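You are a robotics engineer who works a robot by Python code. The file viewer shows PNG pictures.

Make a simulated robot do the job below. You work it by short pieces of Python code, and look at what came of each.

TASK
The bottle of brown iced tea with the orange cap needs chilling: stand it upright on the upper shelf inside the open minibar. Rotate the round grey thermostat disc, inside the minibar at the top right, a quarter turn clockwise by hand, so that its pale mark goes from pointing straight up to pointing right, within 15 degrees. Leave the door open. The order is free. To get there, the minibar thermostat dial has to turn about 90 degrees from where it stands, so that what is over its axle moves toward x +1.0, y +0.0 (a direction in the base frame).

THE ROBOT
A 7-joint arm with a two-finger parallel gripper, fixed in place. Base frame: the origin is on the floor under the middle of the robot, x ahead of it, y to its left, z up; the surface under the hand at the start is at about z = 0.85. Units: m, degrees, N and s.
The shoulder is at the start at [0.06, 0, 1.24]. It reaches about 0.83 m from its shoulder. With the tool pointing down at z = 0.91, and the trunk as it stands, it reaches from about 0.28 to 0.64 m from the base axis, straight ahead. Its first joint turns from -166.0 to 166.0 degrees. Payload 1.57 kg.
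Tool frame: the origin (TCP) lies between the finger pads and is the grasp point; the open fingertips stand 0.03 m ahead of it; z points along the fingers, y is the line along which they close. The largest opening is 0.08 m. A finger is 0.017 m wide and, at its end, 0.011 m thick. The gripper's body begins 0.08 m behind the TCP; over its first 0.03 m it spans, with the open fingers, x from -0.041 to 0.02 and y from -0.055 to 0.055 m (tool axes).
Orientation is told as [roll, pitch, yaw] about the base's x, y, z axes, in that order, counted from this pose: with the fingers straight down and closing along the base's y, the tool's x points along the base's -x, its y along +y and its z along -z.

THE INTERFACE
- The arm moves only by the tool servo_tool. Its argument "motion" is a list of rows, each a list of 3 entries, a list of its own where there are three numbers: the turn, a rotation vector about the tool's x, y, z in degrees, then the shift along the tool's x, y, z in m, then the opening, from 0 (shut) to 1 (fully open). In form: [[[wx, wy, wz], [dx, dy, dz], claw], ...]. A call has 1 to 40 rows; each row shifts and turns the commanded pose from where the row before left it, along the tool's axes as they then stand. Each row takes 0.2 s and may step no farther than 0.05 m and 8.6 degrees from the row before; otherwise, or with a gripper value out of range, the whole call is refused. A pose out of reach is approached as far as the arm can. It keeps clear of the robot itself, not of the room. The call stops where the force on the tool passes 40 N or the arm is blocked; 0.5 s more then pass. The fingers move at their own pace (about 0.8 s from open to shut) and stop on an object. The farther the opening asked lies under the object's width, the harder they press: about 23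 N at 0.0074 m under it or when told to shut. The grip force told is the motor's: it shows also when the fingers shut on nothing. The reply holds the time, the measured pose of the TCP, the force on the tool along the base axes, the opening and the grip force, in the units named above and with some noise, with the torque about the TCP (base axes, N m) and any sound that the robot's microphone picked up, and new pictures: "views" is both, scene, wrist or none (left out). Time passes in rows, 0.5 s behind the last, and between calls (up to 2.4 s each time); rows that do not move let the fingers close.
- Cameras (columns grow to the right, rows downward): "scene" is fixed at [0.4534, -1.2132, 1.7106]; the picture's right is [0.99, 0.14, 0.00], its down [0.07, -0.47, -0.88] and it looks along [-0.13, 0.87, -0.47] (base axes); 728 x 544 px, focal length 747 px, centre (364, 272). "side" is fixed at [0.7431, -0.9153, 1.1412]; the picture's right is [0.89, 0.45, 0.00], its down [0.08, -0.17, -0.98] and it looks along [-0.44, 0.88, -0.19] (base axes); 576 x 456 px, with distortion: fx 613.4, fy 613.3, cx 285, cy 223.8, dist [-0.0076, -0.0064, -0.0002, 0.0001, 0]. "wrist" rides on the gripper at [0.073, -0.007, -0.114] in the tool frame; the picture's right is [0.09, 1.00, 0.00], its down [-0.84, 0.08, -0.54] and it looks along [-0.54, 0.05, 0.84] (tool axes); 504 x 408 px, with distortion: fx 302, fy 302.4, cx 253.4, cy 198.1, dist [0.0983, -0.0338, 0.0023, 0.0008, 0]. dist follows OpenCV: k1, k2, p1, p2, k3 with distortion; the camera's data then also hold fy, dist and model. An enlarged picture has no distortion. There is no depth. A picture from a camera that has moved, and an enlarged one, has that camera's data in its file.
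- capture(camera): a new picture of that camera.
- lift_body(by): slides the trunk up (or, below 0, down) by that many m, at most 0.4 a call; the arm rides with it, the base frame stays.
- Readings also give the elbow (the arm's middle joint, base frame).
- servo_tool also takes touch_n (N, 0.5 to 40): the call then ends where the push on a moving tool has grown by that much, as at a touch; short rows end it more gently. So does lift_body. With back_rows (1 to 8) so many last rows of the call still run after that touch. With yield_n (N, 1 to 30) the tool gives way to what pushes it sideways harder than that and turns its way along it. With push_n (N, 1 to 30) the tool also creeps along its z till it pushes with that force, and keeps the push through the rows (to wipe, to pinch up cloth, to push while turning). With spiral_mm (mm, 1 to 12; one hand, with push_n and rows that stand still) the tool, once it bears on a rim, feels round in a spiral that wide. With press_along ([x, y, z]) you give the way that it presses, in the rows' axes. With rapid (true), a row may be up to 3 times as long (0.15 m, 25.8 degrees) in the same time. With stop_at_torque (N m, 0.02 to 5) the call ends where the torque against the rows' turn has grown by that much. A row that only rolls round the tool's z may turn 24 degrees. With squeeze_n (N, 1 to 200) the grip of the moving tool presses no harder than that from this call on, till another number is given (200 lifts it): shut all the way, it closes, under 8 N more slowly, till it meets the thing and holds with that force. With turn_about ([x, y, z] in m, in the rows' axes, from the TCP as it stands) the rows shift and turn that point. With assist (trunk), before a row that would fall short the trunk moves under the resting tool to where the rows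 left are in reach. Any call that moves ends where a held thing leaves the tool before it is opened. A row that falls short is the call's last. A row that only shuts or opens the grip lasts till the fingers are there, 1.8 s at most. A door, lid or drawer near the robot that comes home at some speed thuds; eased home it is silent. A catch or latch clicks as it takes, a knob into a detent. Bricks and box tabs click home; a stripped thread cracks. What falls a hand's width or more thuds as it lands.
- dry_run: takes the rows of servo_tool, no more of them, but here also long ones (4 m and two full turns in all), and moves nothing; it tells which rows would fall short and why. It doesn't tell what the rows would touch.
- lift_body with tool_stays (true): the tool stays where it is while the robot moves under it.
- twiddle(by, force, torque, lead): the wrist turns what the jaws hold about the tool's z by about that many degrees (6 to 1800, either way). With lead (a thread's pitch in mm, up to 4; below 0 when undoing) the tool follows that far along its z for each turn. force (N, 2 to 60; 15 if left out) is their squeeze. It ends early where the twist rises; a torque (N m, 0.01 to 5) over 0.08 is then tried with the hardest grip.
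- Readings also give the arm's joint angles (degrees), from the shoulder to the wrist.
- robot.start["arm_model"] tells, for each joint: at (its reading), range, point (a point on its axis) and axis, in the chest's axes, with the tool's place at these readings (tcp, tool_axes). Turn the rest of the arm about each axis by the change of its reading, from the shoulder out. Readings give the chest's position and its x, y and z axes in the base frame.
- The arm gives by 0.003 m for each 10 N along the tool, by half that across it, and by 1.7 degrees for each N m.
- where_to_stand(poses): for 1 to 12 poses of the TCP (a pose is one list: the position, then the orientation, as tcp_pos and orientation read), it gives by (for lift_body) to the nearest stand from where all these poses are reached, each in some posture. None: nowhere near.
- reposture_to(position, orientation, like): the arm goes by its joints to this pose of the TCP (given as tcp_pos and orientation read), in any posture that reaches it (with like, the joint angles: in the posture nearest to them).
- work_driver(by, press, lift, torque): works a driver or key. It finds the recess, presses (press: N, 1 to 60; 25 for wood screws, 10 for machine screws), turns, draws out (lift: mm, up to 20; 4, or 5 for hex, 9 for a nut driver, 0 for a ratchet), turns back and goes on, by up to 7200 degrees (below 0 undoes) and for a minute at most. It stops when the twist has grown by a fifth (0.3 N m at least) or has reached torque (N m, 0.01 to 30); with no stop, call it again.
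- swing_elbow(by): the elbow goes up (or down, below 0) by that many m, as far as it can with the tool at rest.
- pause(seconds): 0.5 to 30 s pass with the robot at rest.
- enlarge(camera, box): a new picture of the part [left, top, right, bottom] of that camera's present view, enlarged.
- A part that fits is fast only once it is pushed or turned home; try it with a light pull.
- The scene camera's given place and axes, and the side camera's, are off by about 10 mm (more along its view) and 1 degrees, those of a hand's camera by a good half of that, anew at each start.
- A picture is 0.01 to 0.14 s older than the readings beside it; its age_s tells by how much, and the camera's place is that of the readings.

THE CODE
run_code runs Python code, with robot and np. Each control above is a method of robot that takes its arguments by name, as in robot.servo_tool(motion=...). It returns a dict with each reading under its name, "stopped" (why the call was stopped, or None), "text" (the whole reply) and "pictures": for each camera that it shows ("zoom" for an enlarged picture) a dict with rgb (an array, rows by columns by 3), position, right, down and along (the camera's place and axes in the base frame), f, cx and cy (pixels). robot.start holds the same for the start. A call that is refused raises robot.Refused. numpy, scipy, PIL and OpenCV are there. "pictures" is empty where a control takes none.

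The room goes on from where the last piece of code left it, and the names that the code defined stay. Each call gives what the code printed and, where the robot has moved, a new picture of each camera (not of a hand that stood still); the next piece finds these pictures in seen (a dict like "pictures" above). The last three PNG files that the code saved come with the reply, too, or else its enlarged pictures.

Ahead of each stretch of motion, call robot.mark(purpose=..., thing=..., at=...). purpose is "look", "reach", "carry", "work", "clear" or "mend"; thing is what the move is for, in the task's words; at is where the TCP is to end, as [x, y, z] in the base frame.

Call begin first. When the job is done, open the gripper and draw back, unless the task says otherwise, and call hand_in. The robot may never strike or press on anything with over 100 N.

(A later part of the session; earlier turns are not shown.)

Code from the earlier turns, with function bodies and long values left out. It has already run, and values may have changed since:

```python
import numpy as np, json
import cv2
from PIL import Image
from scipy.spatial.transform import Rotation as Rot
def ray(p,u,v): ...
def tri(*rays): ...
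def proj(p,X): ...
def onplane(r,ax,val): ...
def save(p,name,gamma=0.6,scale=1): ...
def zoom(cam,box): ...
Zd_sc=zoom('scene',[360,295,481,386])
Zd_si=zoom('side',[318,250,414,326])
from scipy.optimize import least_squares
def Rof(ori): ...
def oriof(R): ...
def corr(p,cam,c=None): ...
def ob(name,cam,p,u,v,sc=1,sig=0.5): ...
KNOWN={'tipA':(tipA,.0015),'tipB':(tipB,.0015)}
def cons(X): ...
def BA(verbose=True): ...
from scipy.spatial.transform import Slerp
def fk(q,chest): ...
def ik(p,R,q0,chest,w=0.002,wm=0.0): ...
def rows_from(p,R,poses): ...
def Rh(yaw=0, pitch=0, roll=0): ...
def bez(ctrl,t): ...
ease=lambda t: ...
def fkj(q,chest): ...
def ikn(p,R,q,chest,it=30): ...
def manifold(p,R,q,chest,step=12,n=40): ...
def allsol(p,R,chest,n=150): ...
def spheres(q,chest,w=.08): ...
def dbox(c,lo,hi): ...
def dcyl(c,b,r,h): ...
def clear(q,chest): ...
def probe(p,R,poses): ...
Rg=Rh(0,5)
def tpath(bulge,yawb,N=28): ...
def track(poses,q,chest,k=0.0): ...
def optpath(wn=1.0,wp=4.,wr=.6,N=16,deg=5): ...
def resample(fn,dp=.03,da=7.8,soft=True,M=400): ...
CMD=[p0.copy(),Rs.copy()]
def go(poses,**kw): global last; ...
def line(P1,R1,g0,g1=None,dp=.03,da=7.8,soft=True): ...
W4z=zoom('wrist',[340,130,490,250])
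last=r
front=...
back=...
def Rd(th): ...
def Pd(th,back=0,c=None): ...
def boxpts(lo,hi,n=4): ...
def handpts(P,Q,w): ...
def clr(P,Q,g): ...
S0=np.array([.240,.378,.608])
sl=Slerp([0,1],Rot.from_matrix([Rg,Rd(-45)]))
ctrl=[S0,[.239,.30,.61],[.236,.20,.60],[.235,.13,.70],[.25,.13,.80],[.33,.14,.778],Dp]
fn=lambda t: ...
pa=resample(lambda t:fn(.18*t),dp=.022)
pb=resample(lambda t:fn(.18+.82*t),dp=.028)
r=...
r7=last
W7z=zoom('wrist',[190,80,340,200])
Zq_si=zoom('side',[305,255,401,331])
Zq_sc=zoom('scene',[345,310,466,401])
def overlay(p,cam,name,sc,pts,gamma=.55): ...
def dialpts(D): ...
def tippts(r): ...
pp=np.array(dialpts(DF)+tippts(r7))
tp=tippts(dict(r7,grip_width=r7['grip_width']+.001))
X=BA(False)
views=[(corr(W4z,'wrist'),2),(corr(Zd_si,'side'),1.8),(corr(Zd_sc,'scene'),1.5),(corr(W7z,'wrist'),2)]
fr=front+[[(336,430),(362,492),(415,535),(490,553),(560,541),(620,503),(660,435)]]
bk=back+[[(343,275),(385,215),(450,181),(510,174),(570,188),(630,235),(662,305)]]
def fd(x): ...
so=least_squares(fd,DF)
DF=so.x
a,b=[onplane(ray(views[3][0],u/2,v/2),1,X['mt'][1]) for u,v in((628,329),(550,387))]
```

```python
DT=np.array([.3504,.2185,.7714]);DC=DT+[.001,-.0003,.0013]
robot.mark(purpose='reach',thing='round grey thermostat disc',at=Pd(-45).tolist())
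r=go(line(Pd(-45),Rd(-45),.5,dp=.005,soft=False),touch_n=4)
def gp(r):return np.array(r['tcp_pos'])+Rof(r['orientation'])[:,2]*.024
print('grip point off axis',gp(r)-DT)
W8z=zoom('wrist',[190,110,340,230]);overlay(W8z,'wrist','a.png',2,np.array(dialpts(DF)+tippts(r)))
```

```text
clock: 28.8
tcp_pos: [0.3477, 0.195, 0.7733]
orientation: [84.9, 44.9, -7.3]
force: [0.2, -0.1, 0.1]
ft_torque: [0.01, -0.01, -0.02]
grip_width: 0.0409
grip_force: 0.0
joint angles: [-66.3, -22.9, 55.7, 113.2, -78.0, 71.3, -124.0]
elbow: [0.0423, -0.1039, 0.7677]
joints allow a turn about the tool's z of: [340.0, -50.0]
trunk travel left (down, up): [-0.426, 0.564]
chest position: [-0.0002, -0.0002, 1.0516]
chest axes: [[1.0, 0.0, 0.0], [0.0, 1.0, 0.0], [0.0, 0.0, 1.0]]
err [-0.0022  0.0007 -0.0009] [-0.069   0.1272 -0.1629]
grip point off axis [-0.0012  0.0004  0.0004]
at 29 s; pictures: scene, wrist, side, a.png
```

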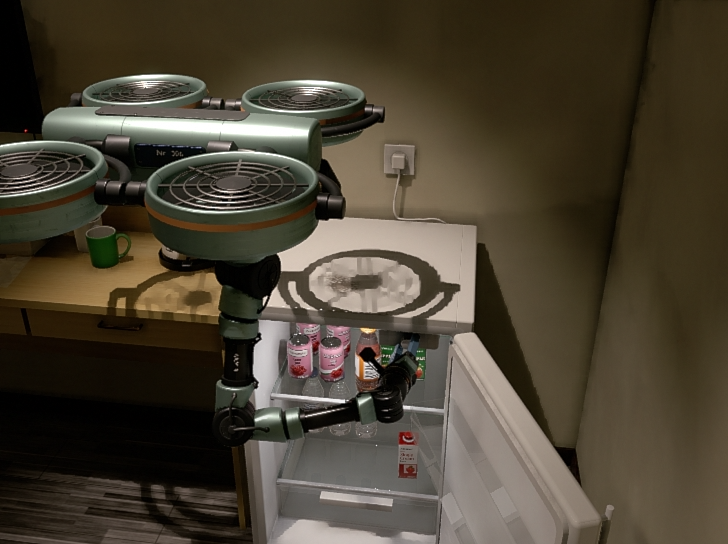

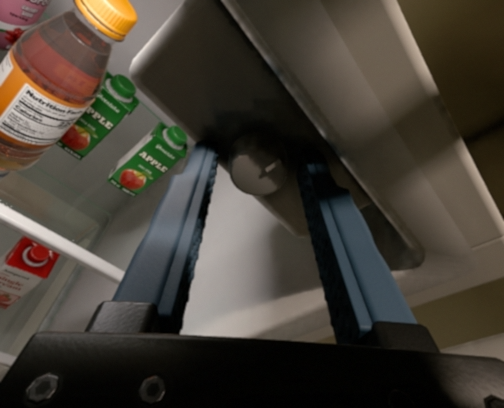

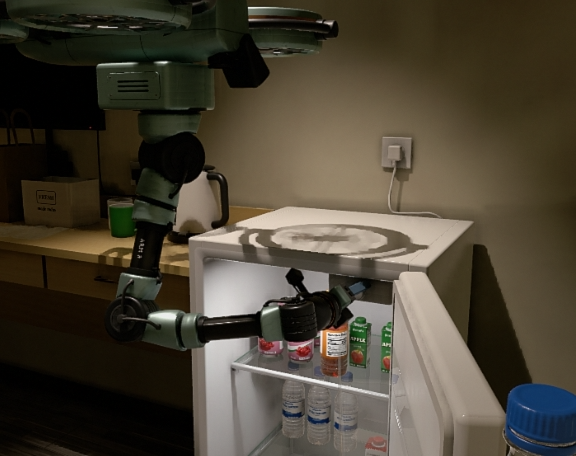

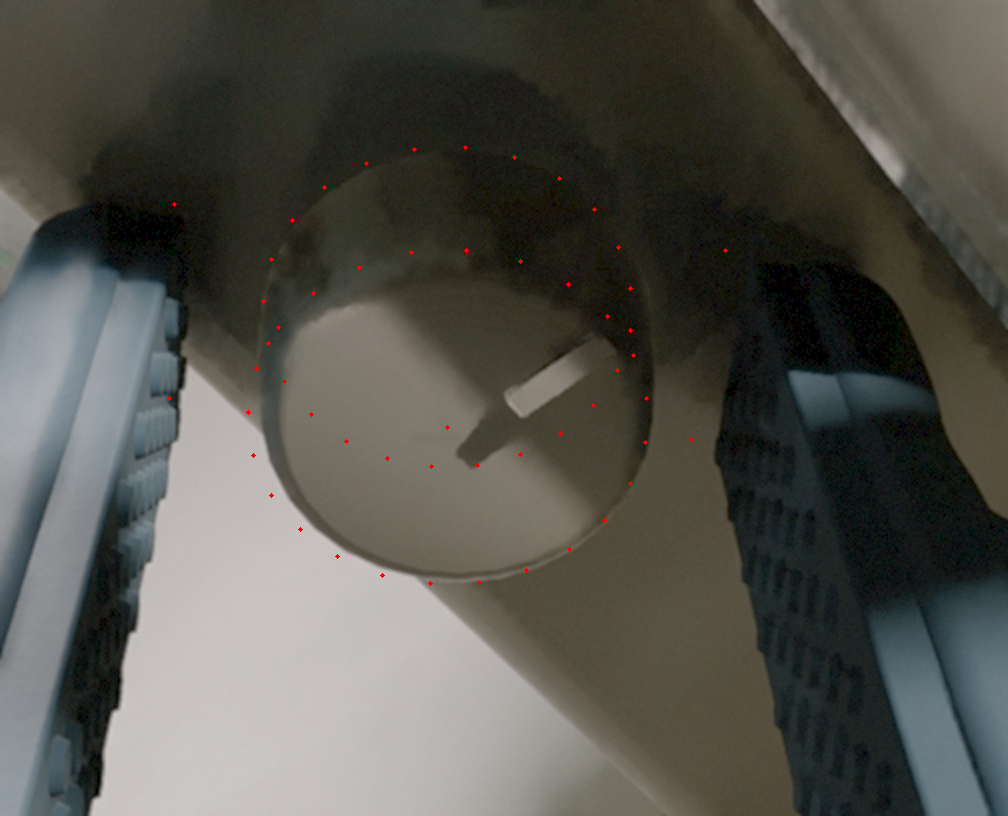

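```python
robot.mark(purpose='work',thing='round grey thermostat disc',at=Pd(45).tolist())
turn=resample(lambda t:(Pd(-45+90.5*t),Rd(-45+90.5*t),0),da=7)
ok=probe(CMD[0],CMD[1],turn);print(ok)
r=go([(Pd(-45),Rd(-45),0)],squeeze_n=16)
if ok.startswith('every') and .022<r['grip_width']<.031 and np.linalg.norm(r['force'])<8 and not r['stopped']:
    r=go(turn,stop_at_torque=.5)
print('grip point off axis',gp(r)-DT)
W9z=zoom('wrist',[190,110,340,230]);save(W9z,'a.png',.55,2)
```

```text
every row is in reach
clock: 30.0
tcp_pos: [0.3475, 0.195, 0.7731]
orientation: [85.0, 44.9, -7.0]
force: [-4.2, -0.8, 0.3]
mean force: [-1.56, -0.28, 0.11]
ft_torque: [0.05, 0.0, -0.02]
grip_width: 0.0298
grip_force: 14.3
joint angles: [-66.4, -22.8, 55.8, 113.0, -78.0, 71.5, -124.0]
elbow: [0.0422, -0.1039, 0.7682]
joints allow a turn about the tool's z of: [340.0, -50.0]
trunk travel left (down, up): [-0.426, 0.564]
chest position: [-0.0004, -0.0002, 1.0516]
chest axes: [[1.0, 0.0, 0.0002], [0.0, 1.0, 0.0001], [-0.0002, -0.0001, 1.0]]
err [-0.0024  0.0007 -0.0011] [0.0011 0.1184 0.0666]
clock: 33.3
tcp_pos: [0.3517, 0.1953, 0.7741]
orientation: [-85.3, 44.4, -173.6]
force: [3.9, 1.9, 2.8]
ft_torque: [0.0, -0.03, -0.21]
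grip_width: 0.0298
grip_force: 13.6
joint angles: [-80.7, -21.3, 69.3, 107.5, -75.3, 77.8, -34.5]
elbow: [0.0732, -0.1046, 0.768]
joints allow a turn about the tool's z of: [240.0, -140.0]
trunk travel left (down, up): [-0.426, 0.564]
chest position: [-0.0001, -0.0002, 1.0516]
chest axes: [[1.0, 0.0, -0.0001], [0.0, 1.0, 0.0], [0.0001, 0.0, 1.0]]
heard: click
err [-0.0012  0.001  -0.0001] [ 0.152  -0.0968 -0.4566]
grip point off axis [0.     0.0007 0.0013]
at 33 s; pictures: scene, wrist, side, a.png
```

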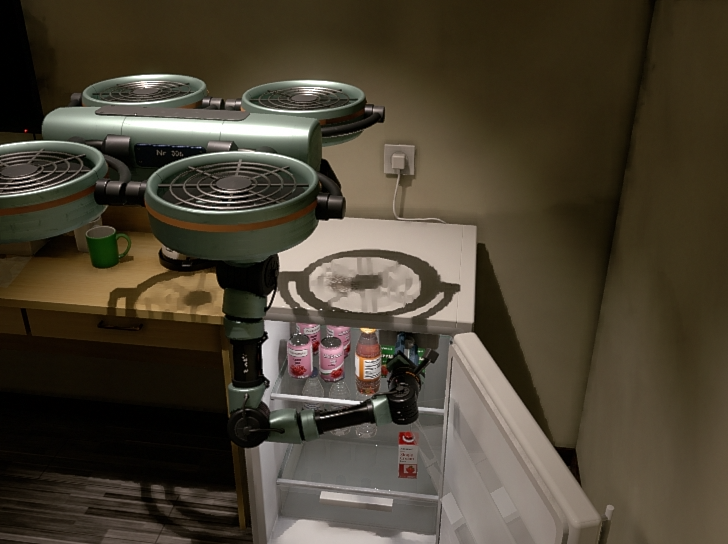

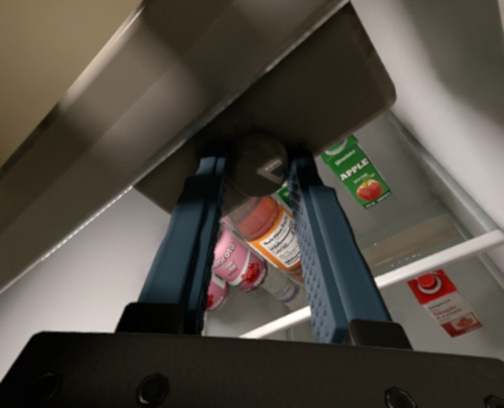

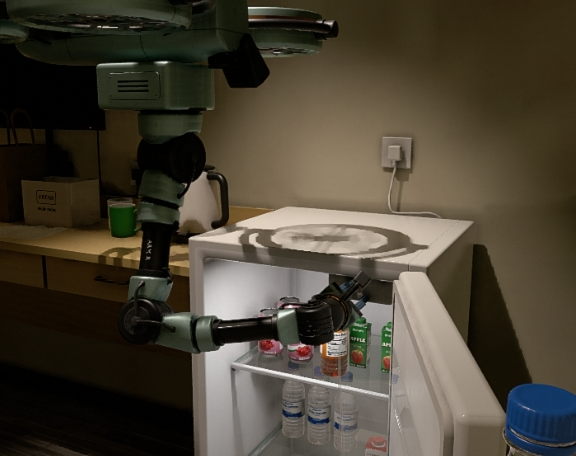

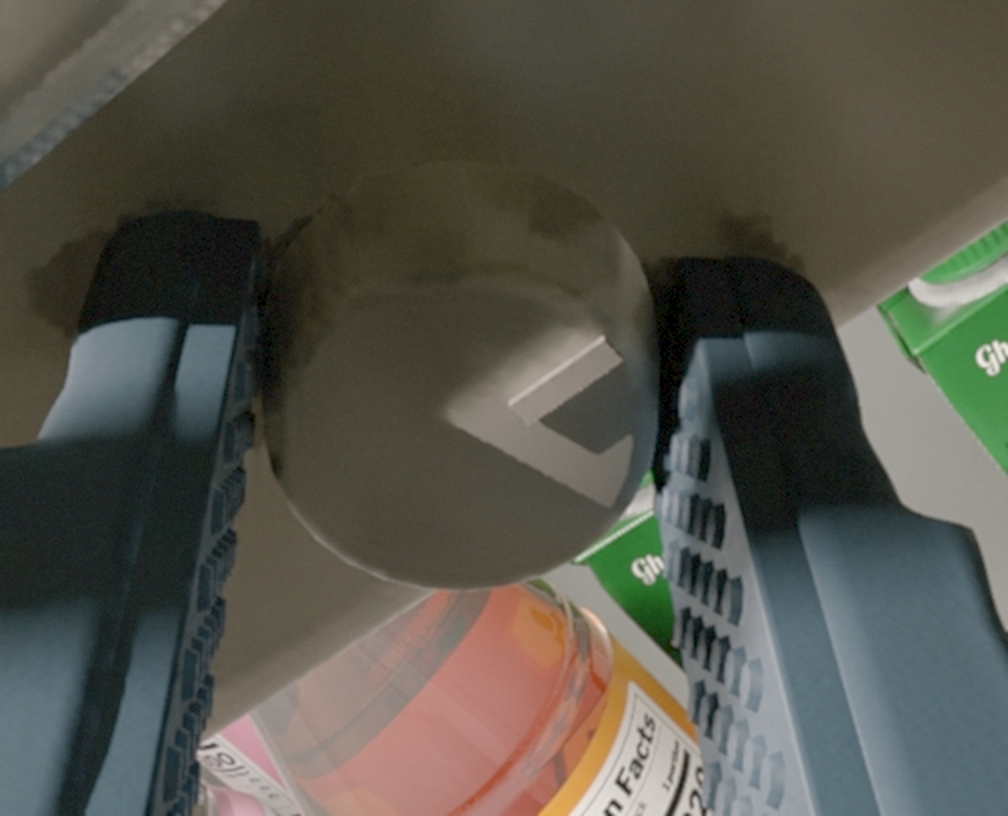

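```python
a,b=[onplane(ray(corr(W9z,'wrist'),u/2,v/2),1,.2105) for u,v in((604,337),(508,403))];ang=np.degrees(np.arctan2(a[0]-b[0],a[2]-b[2]));print('mark angle',ang)
Pe,Re=CMD;E=np.array([.29,.085,.85]);sl2=Slerp([0,1],Rot.from_matrix([Re,Rh(0,5,0)]))
ret=resample(lambda t:(bez([Pe,Pe+[0,-.05,0],Pe+[0,-.08,0],Pe+[-.025,-.10,.04],E],t),sl2(float(ease((t-.2)/.8))).as_matrix(),.48+.52*ease((t-.3)/.6)),dp=.018)
print(np.array([clr(*p) for p in [(Pe,Re,.48)]+ret]).round(3));ok=probe(Pe,Re,ret);print(ok)
if abs(ang-90)<8 and ok.startswith('every') and min(clr(*p).min() for p in ret)>.002:
    robot.mark(purpose='clear',thing='round grey thermostat disc',at=E.tolist())
    r=go([(Pe,Re,.48),(Pe,Re,.48)]+ret,squeeze_n=200)
    Ze_si=zoom('side',[318,250,414,326]); save(Ze_si,'a.png',0.45,1.8)
    Ze2=zoom('side',[215,260,425,426]); save(Ze2,'b.png',0.7,1.8)
    Ze3=zoom('scene',[250,300,490,480]); save(Ze3,'c.png',0.7,1.5)
```

```text
mark angle 90.78014253619953
[[0.011 0.017 0.003 0.005 0.162 0.245]
 [0.011 0.02  0.006 0.013 0.168 0.248]
 [0.011 0.025 0.006 0.027 0.179 0.253]
 [0.011 0.033 0.017 0.044 0.194 0.262]
 [0.016 0.046 0.033 0.061 0.208 0.274]
 [0.027 0.056 0.046 0.074 0.219 0.287]
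 [0.039 0.059 0.056 0.084 0.227 0.3  ]
 [0.054 0.061 0.064 0.092 0.234 0.313]
 [0.07  0.066 0.072 0.1   0.24  0.33 ]
 [0.087 0.074 0.078 0.107 0.247 0.347]
 [0.104 0.086 0.082 0.113 0.254 0.363]
 [0.117 0.095 0.085 0.117 0.26  0.373]
 [0.123 0.1   0.087 0.119 0.263 0.378]]
every row is in reach
clock: 36.9
tcp_pos: [0.287, 0.0871, 0.8511]
orientation: [-2.9, 84.8, -93.1]
force: [-0.6, -0.2, 0.5]
ft_torque: [-0.01, -0.01, -0.01]
grip_width: 0.0782
grip_force: 0.0
joint angles: [-54.7, -32.4, 66.9, 127.1, -64.4, 88.4, -69.5]
elbow: [-0.0031, -0.1381, 0.7927]
joints allow a turn about the tool's z of: [260.0, -110.0]
trunk travel left (down, up): [-0.426, 0.564]
chest position: [-0.0002, -0.0002, 1.0516]
chest axes: [[1.0, 0.0, 0.0], [0.0, 1.0, 0.0], [0.0, 0.0, 1.0]]
err [-0.003   0.0021  0.0011] [-0.1929  0.2631 -0.2115]
at 37 s; pictures: scene, wrist, side, a.png, b.png, c.png
```

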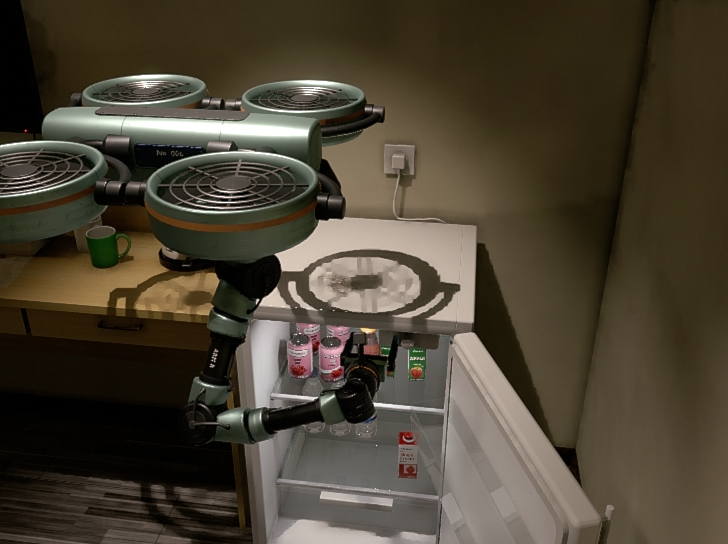

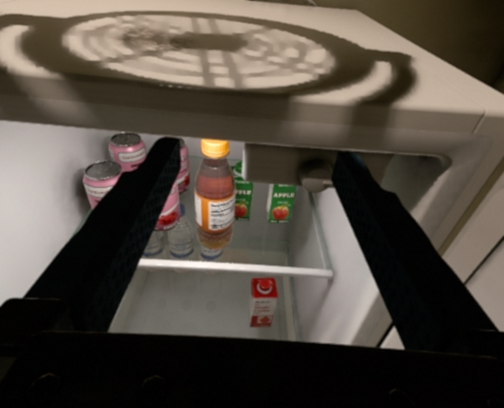

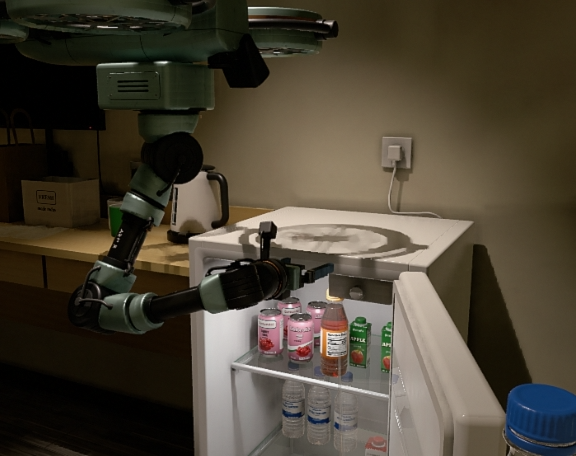

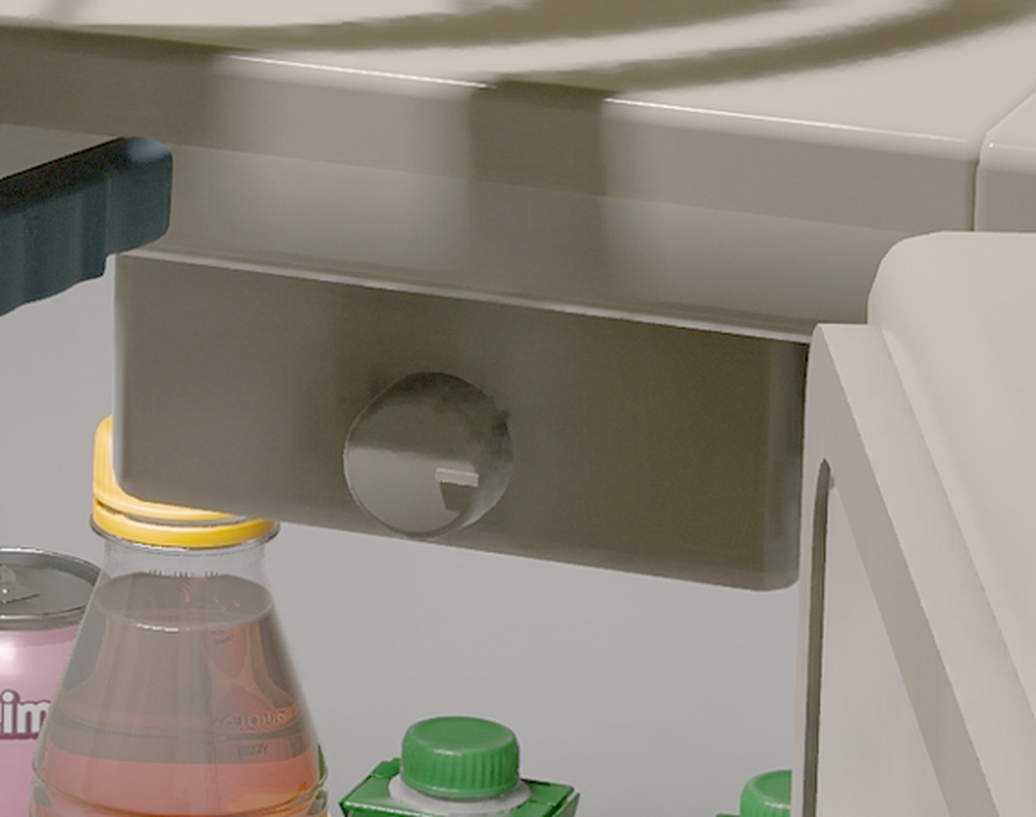

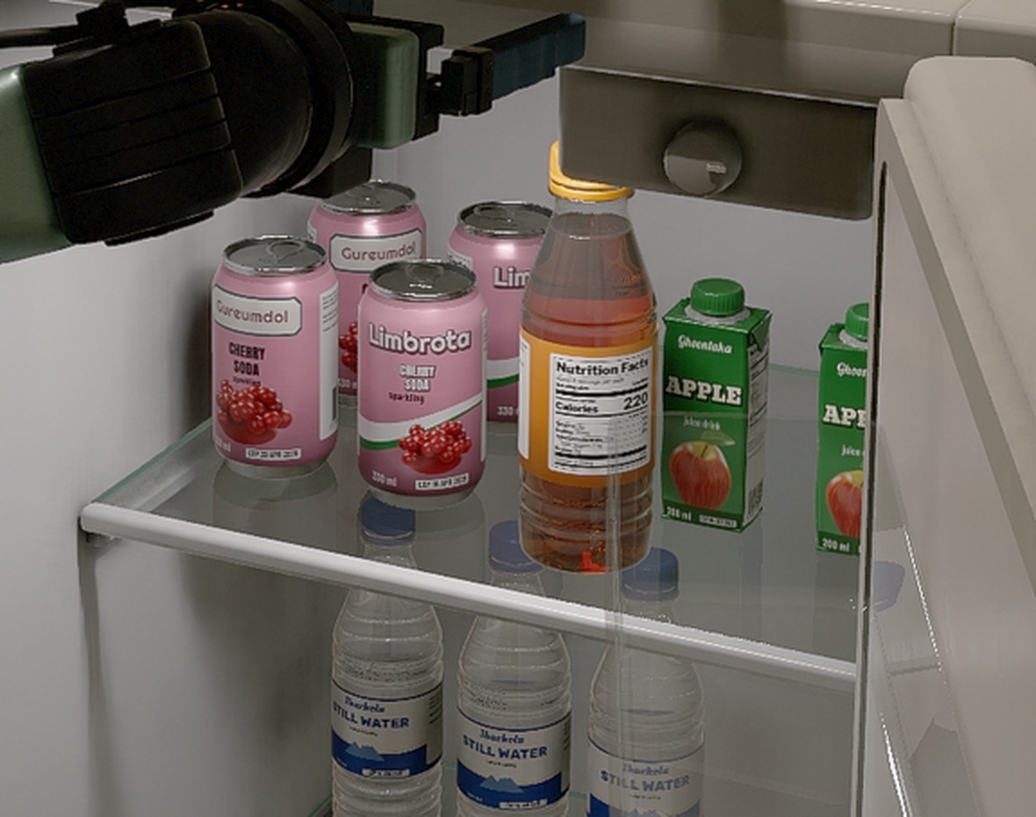

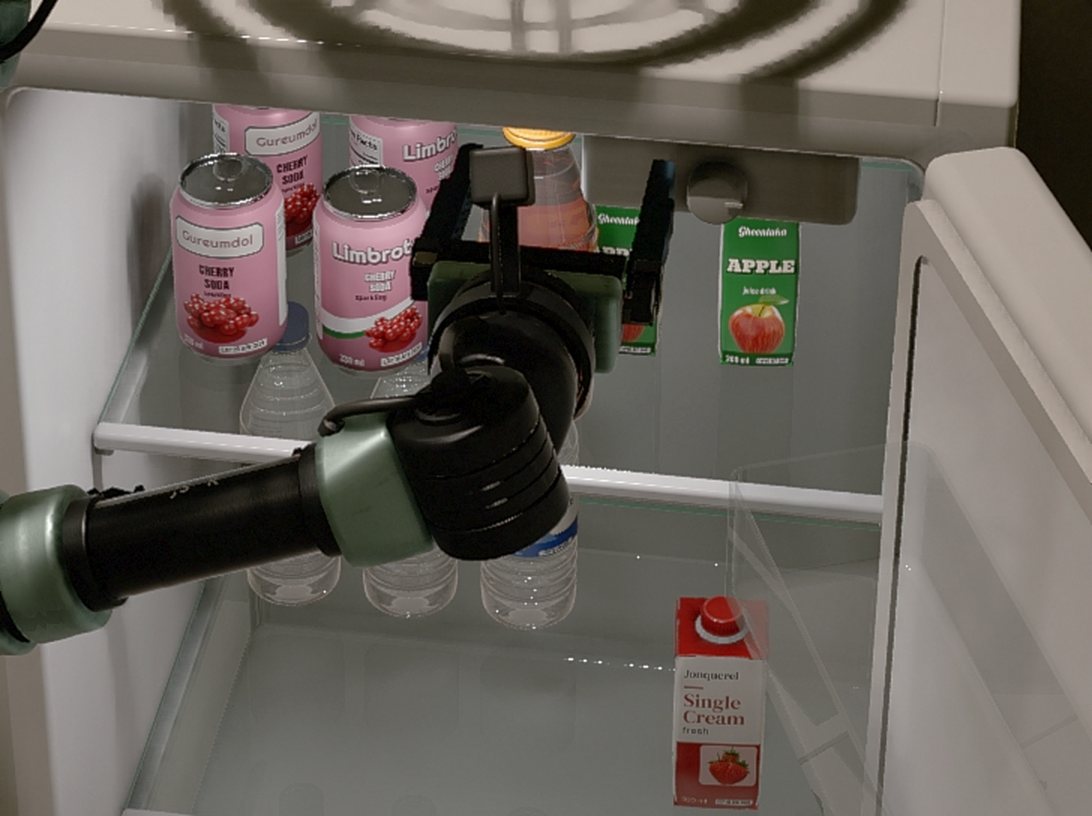

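```python
a,b=[onplane(ray(corr(Ze_si,'side'),u/1.8,v/1.8),1,.21) for u,v in((476,481),(437,475))];print('final mark angle',np.degrees(np.arctan2(a[0]-b[0],a[2]-b[2])))
m=(a+b)/2;print('from centre',np.degrees(np.arctan2(m[0]-DF[0],m[2]-DF[1])))
```

```text
final mark angle 90.65109593689705
from centre 91.32834818360978
at 37 s; pictures: none, as the robot has not moved
```

Request:
hand_in()

```text
Handed in.
```

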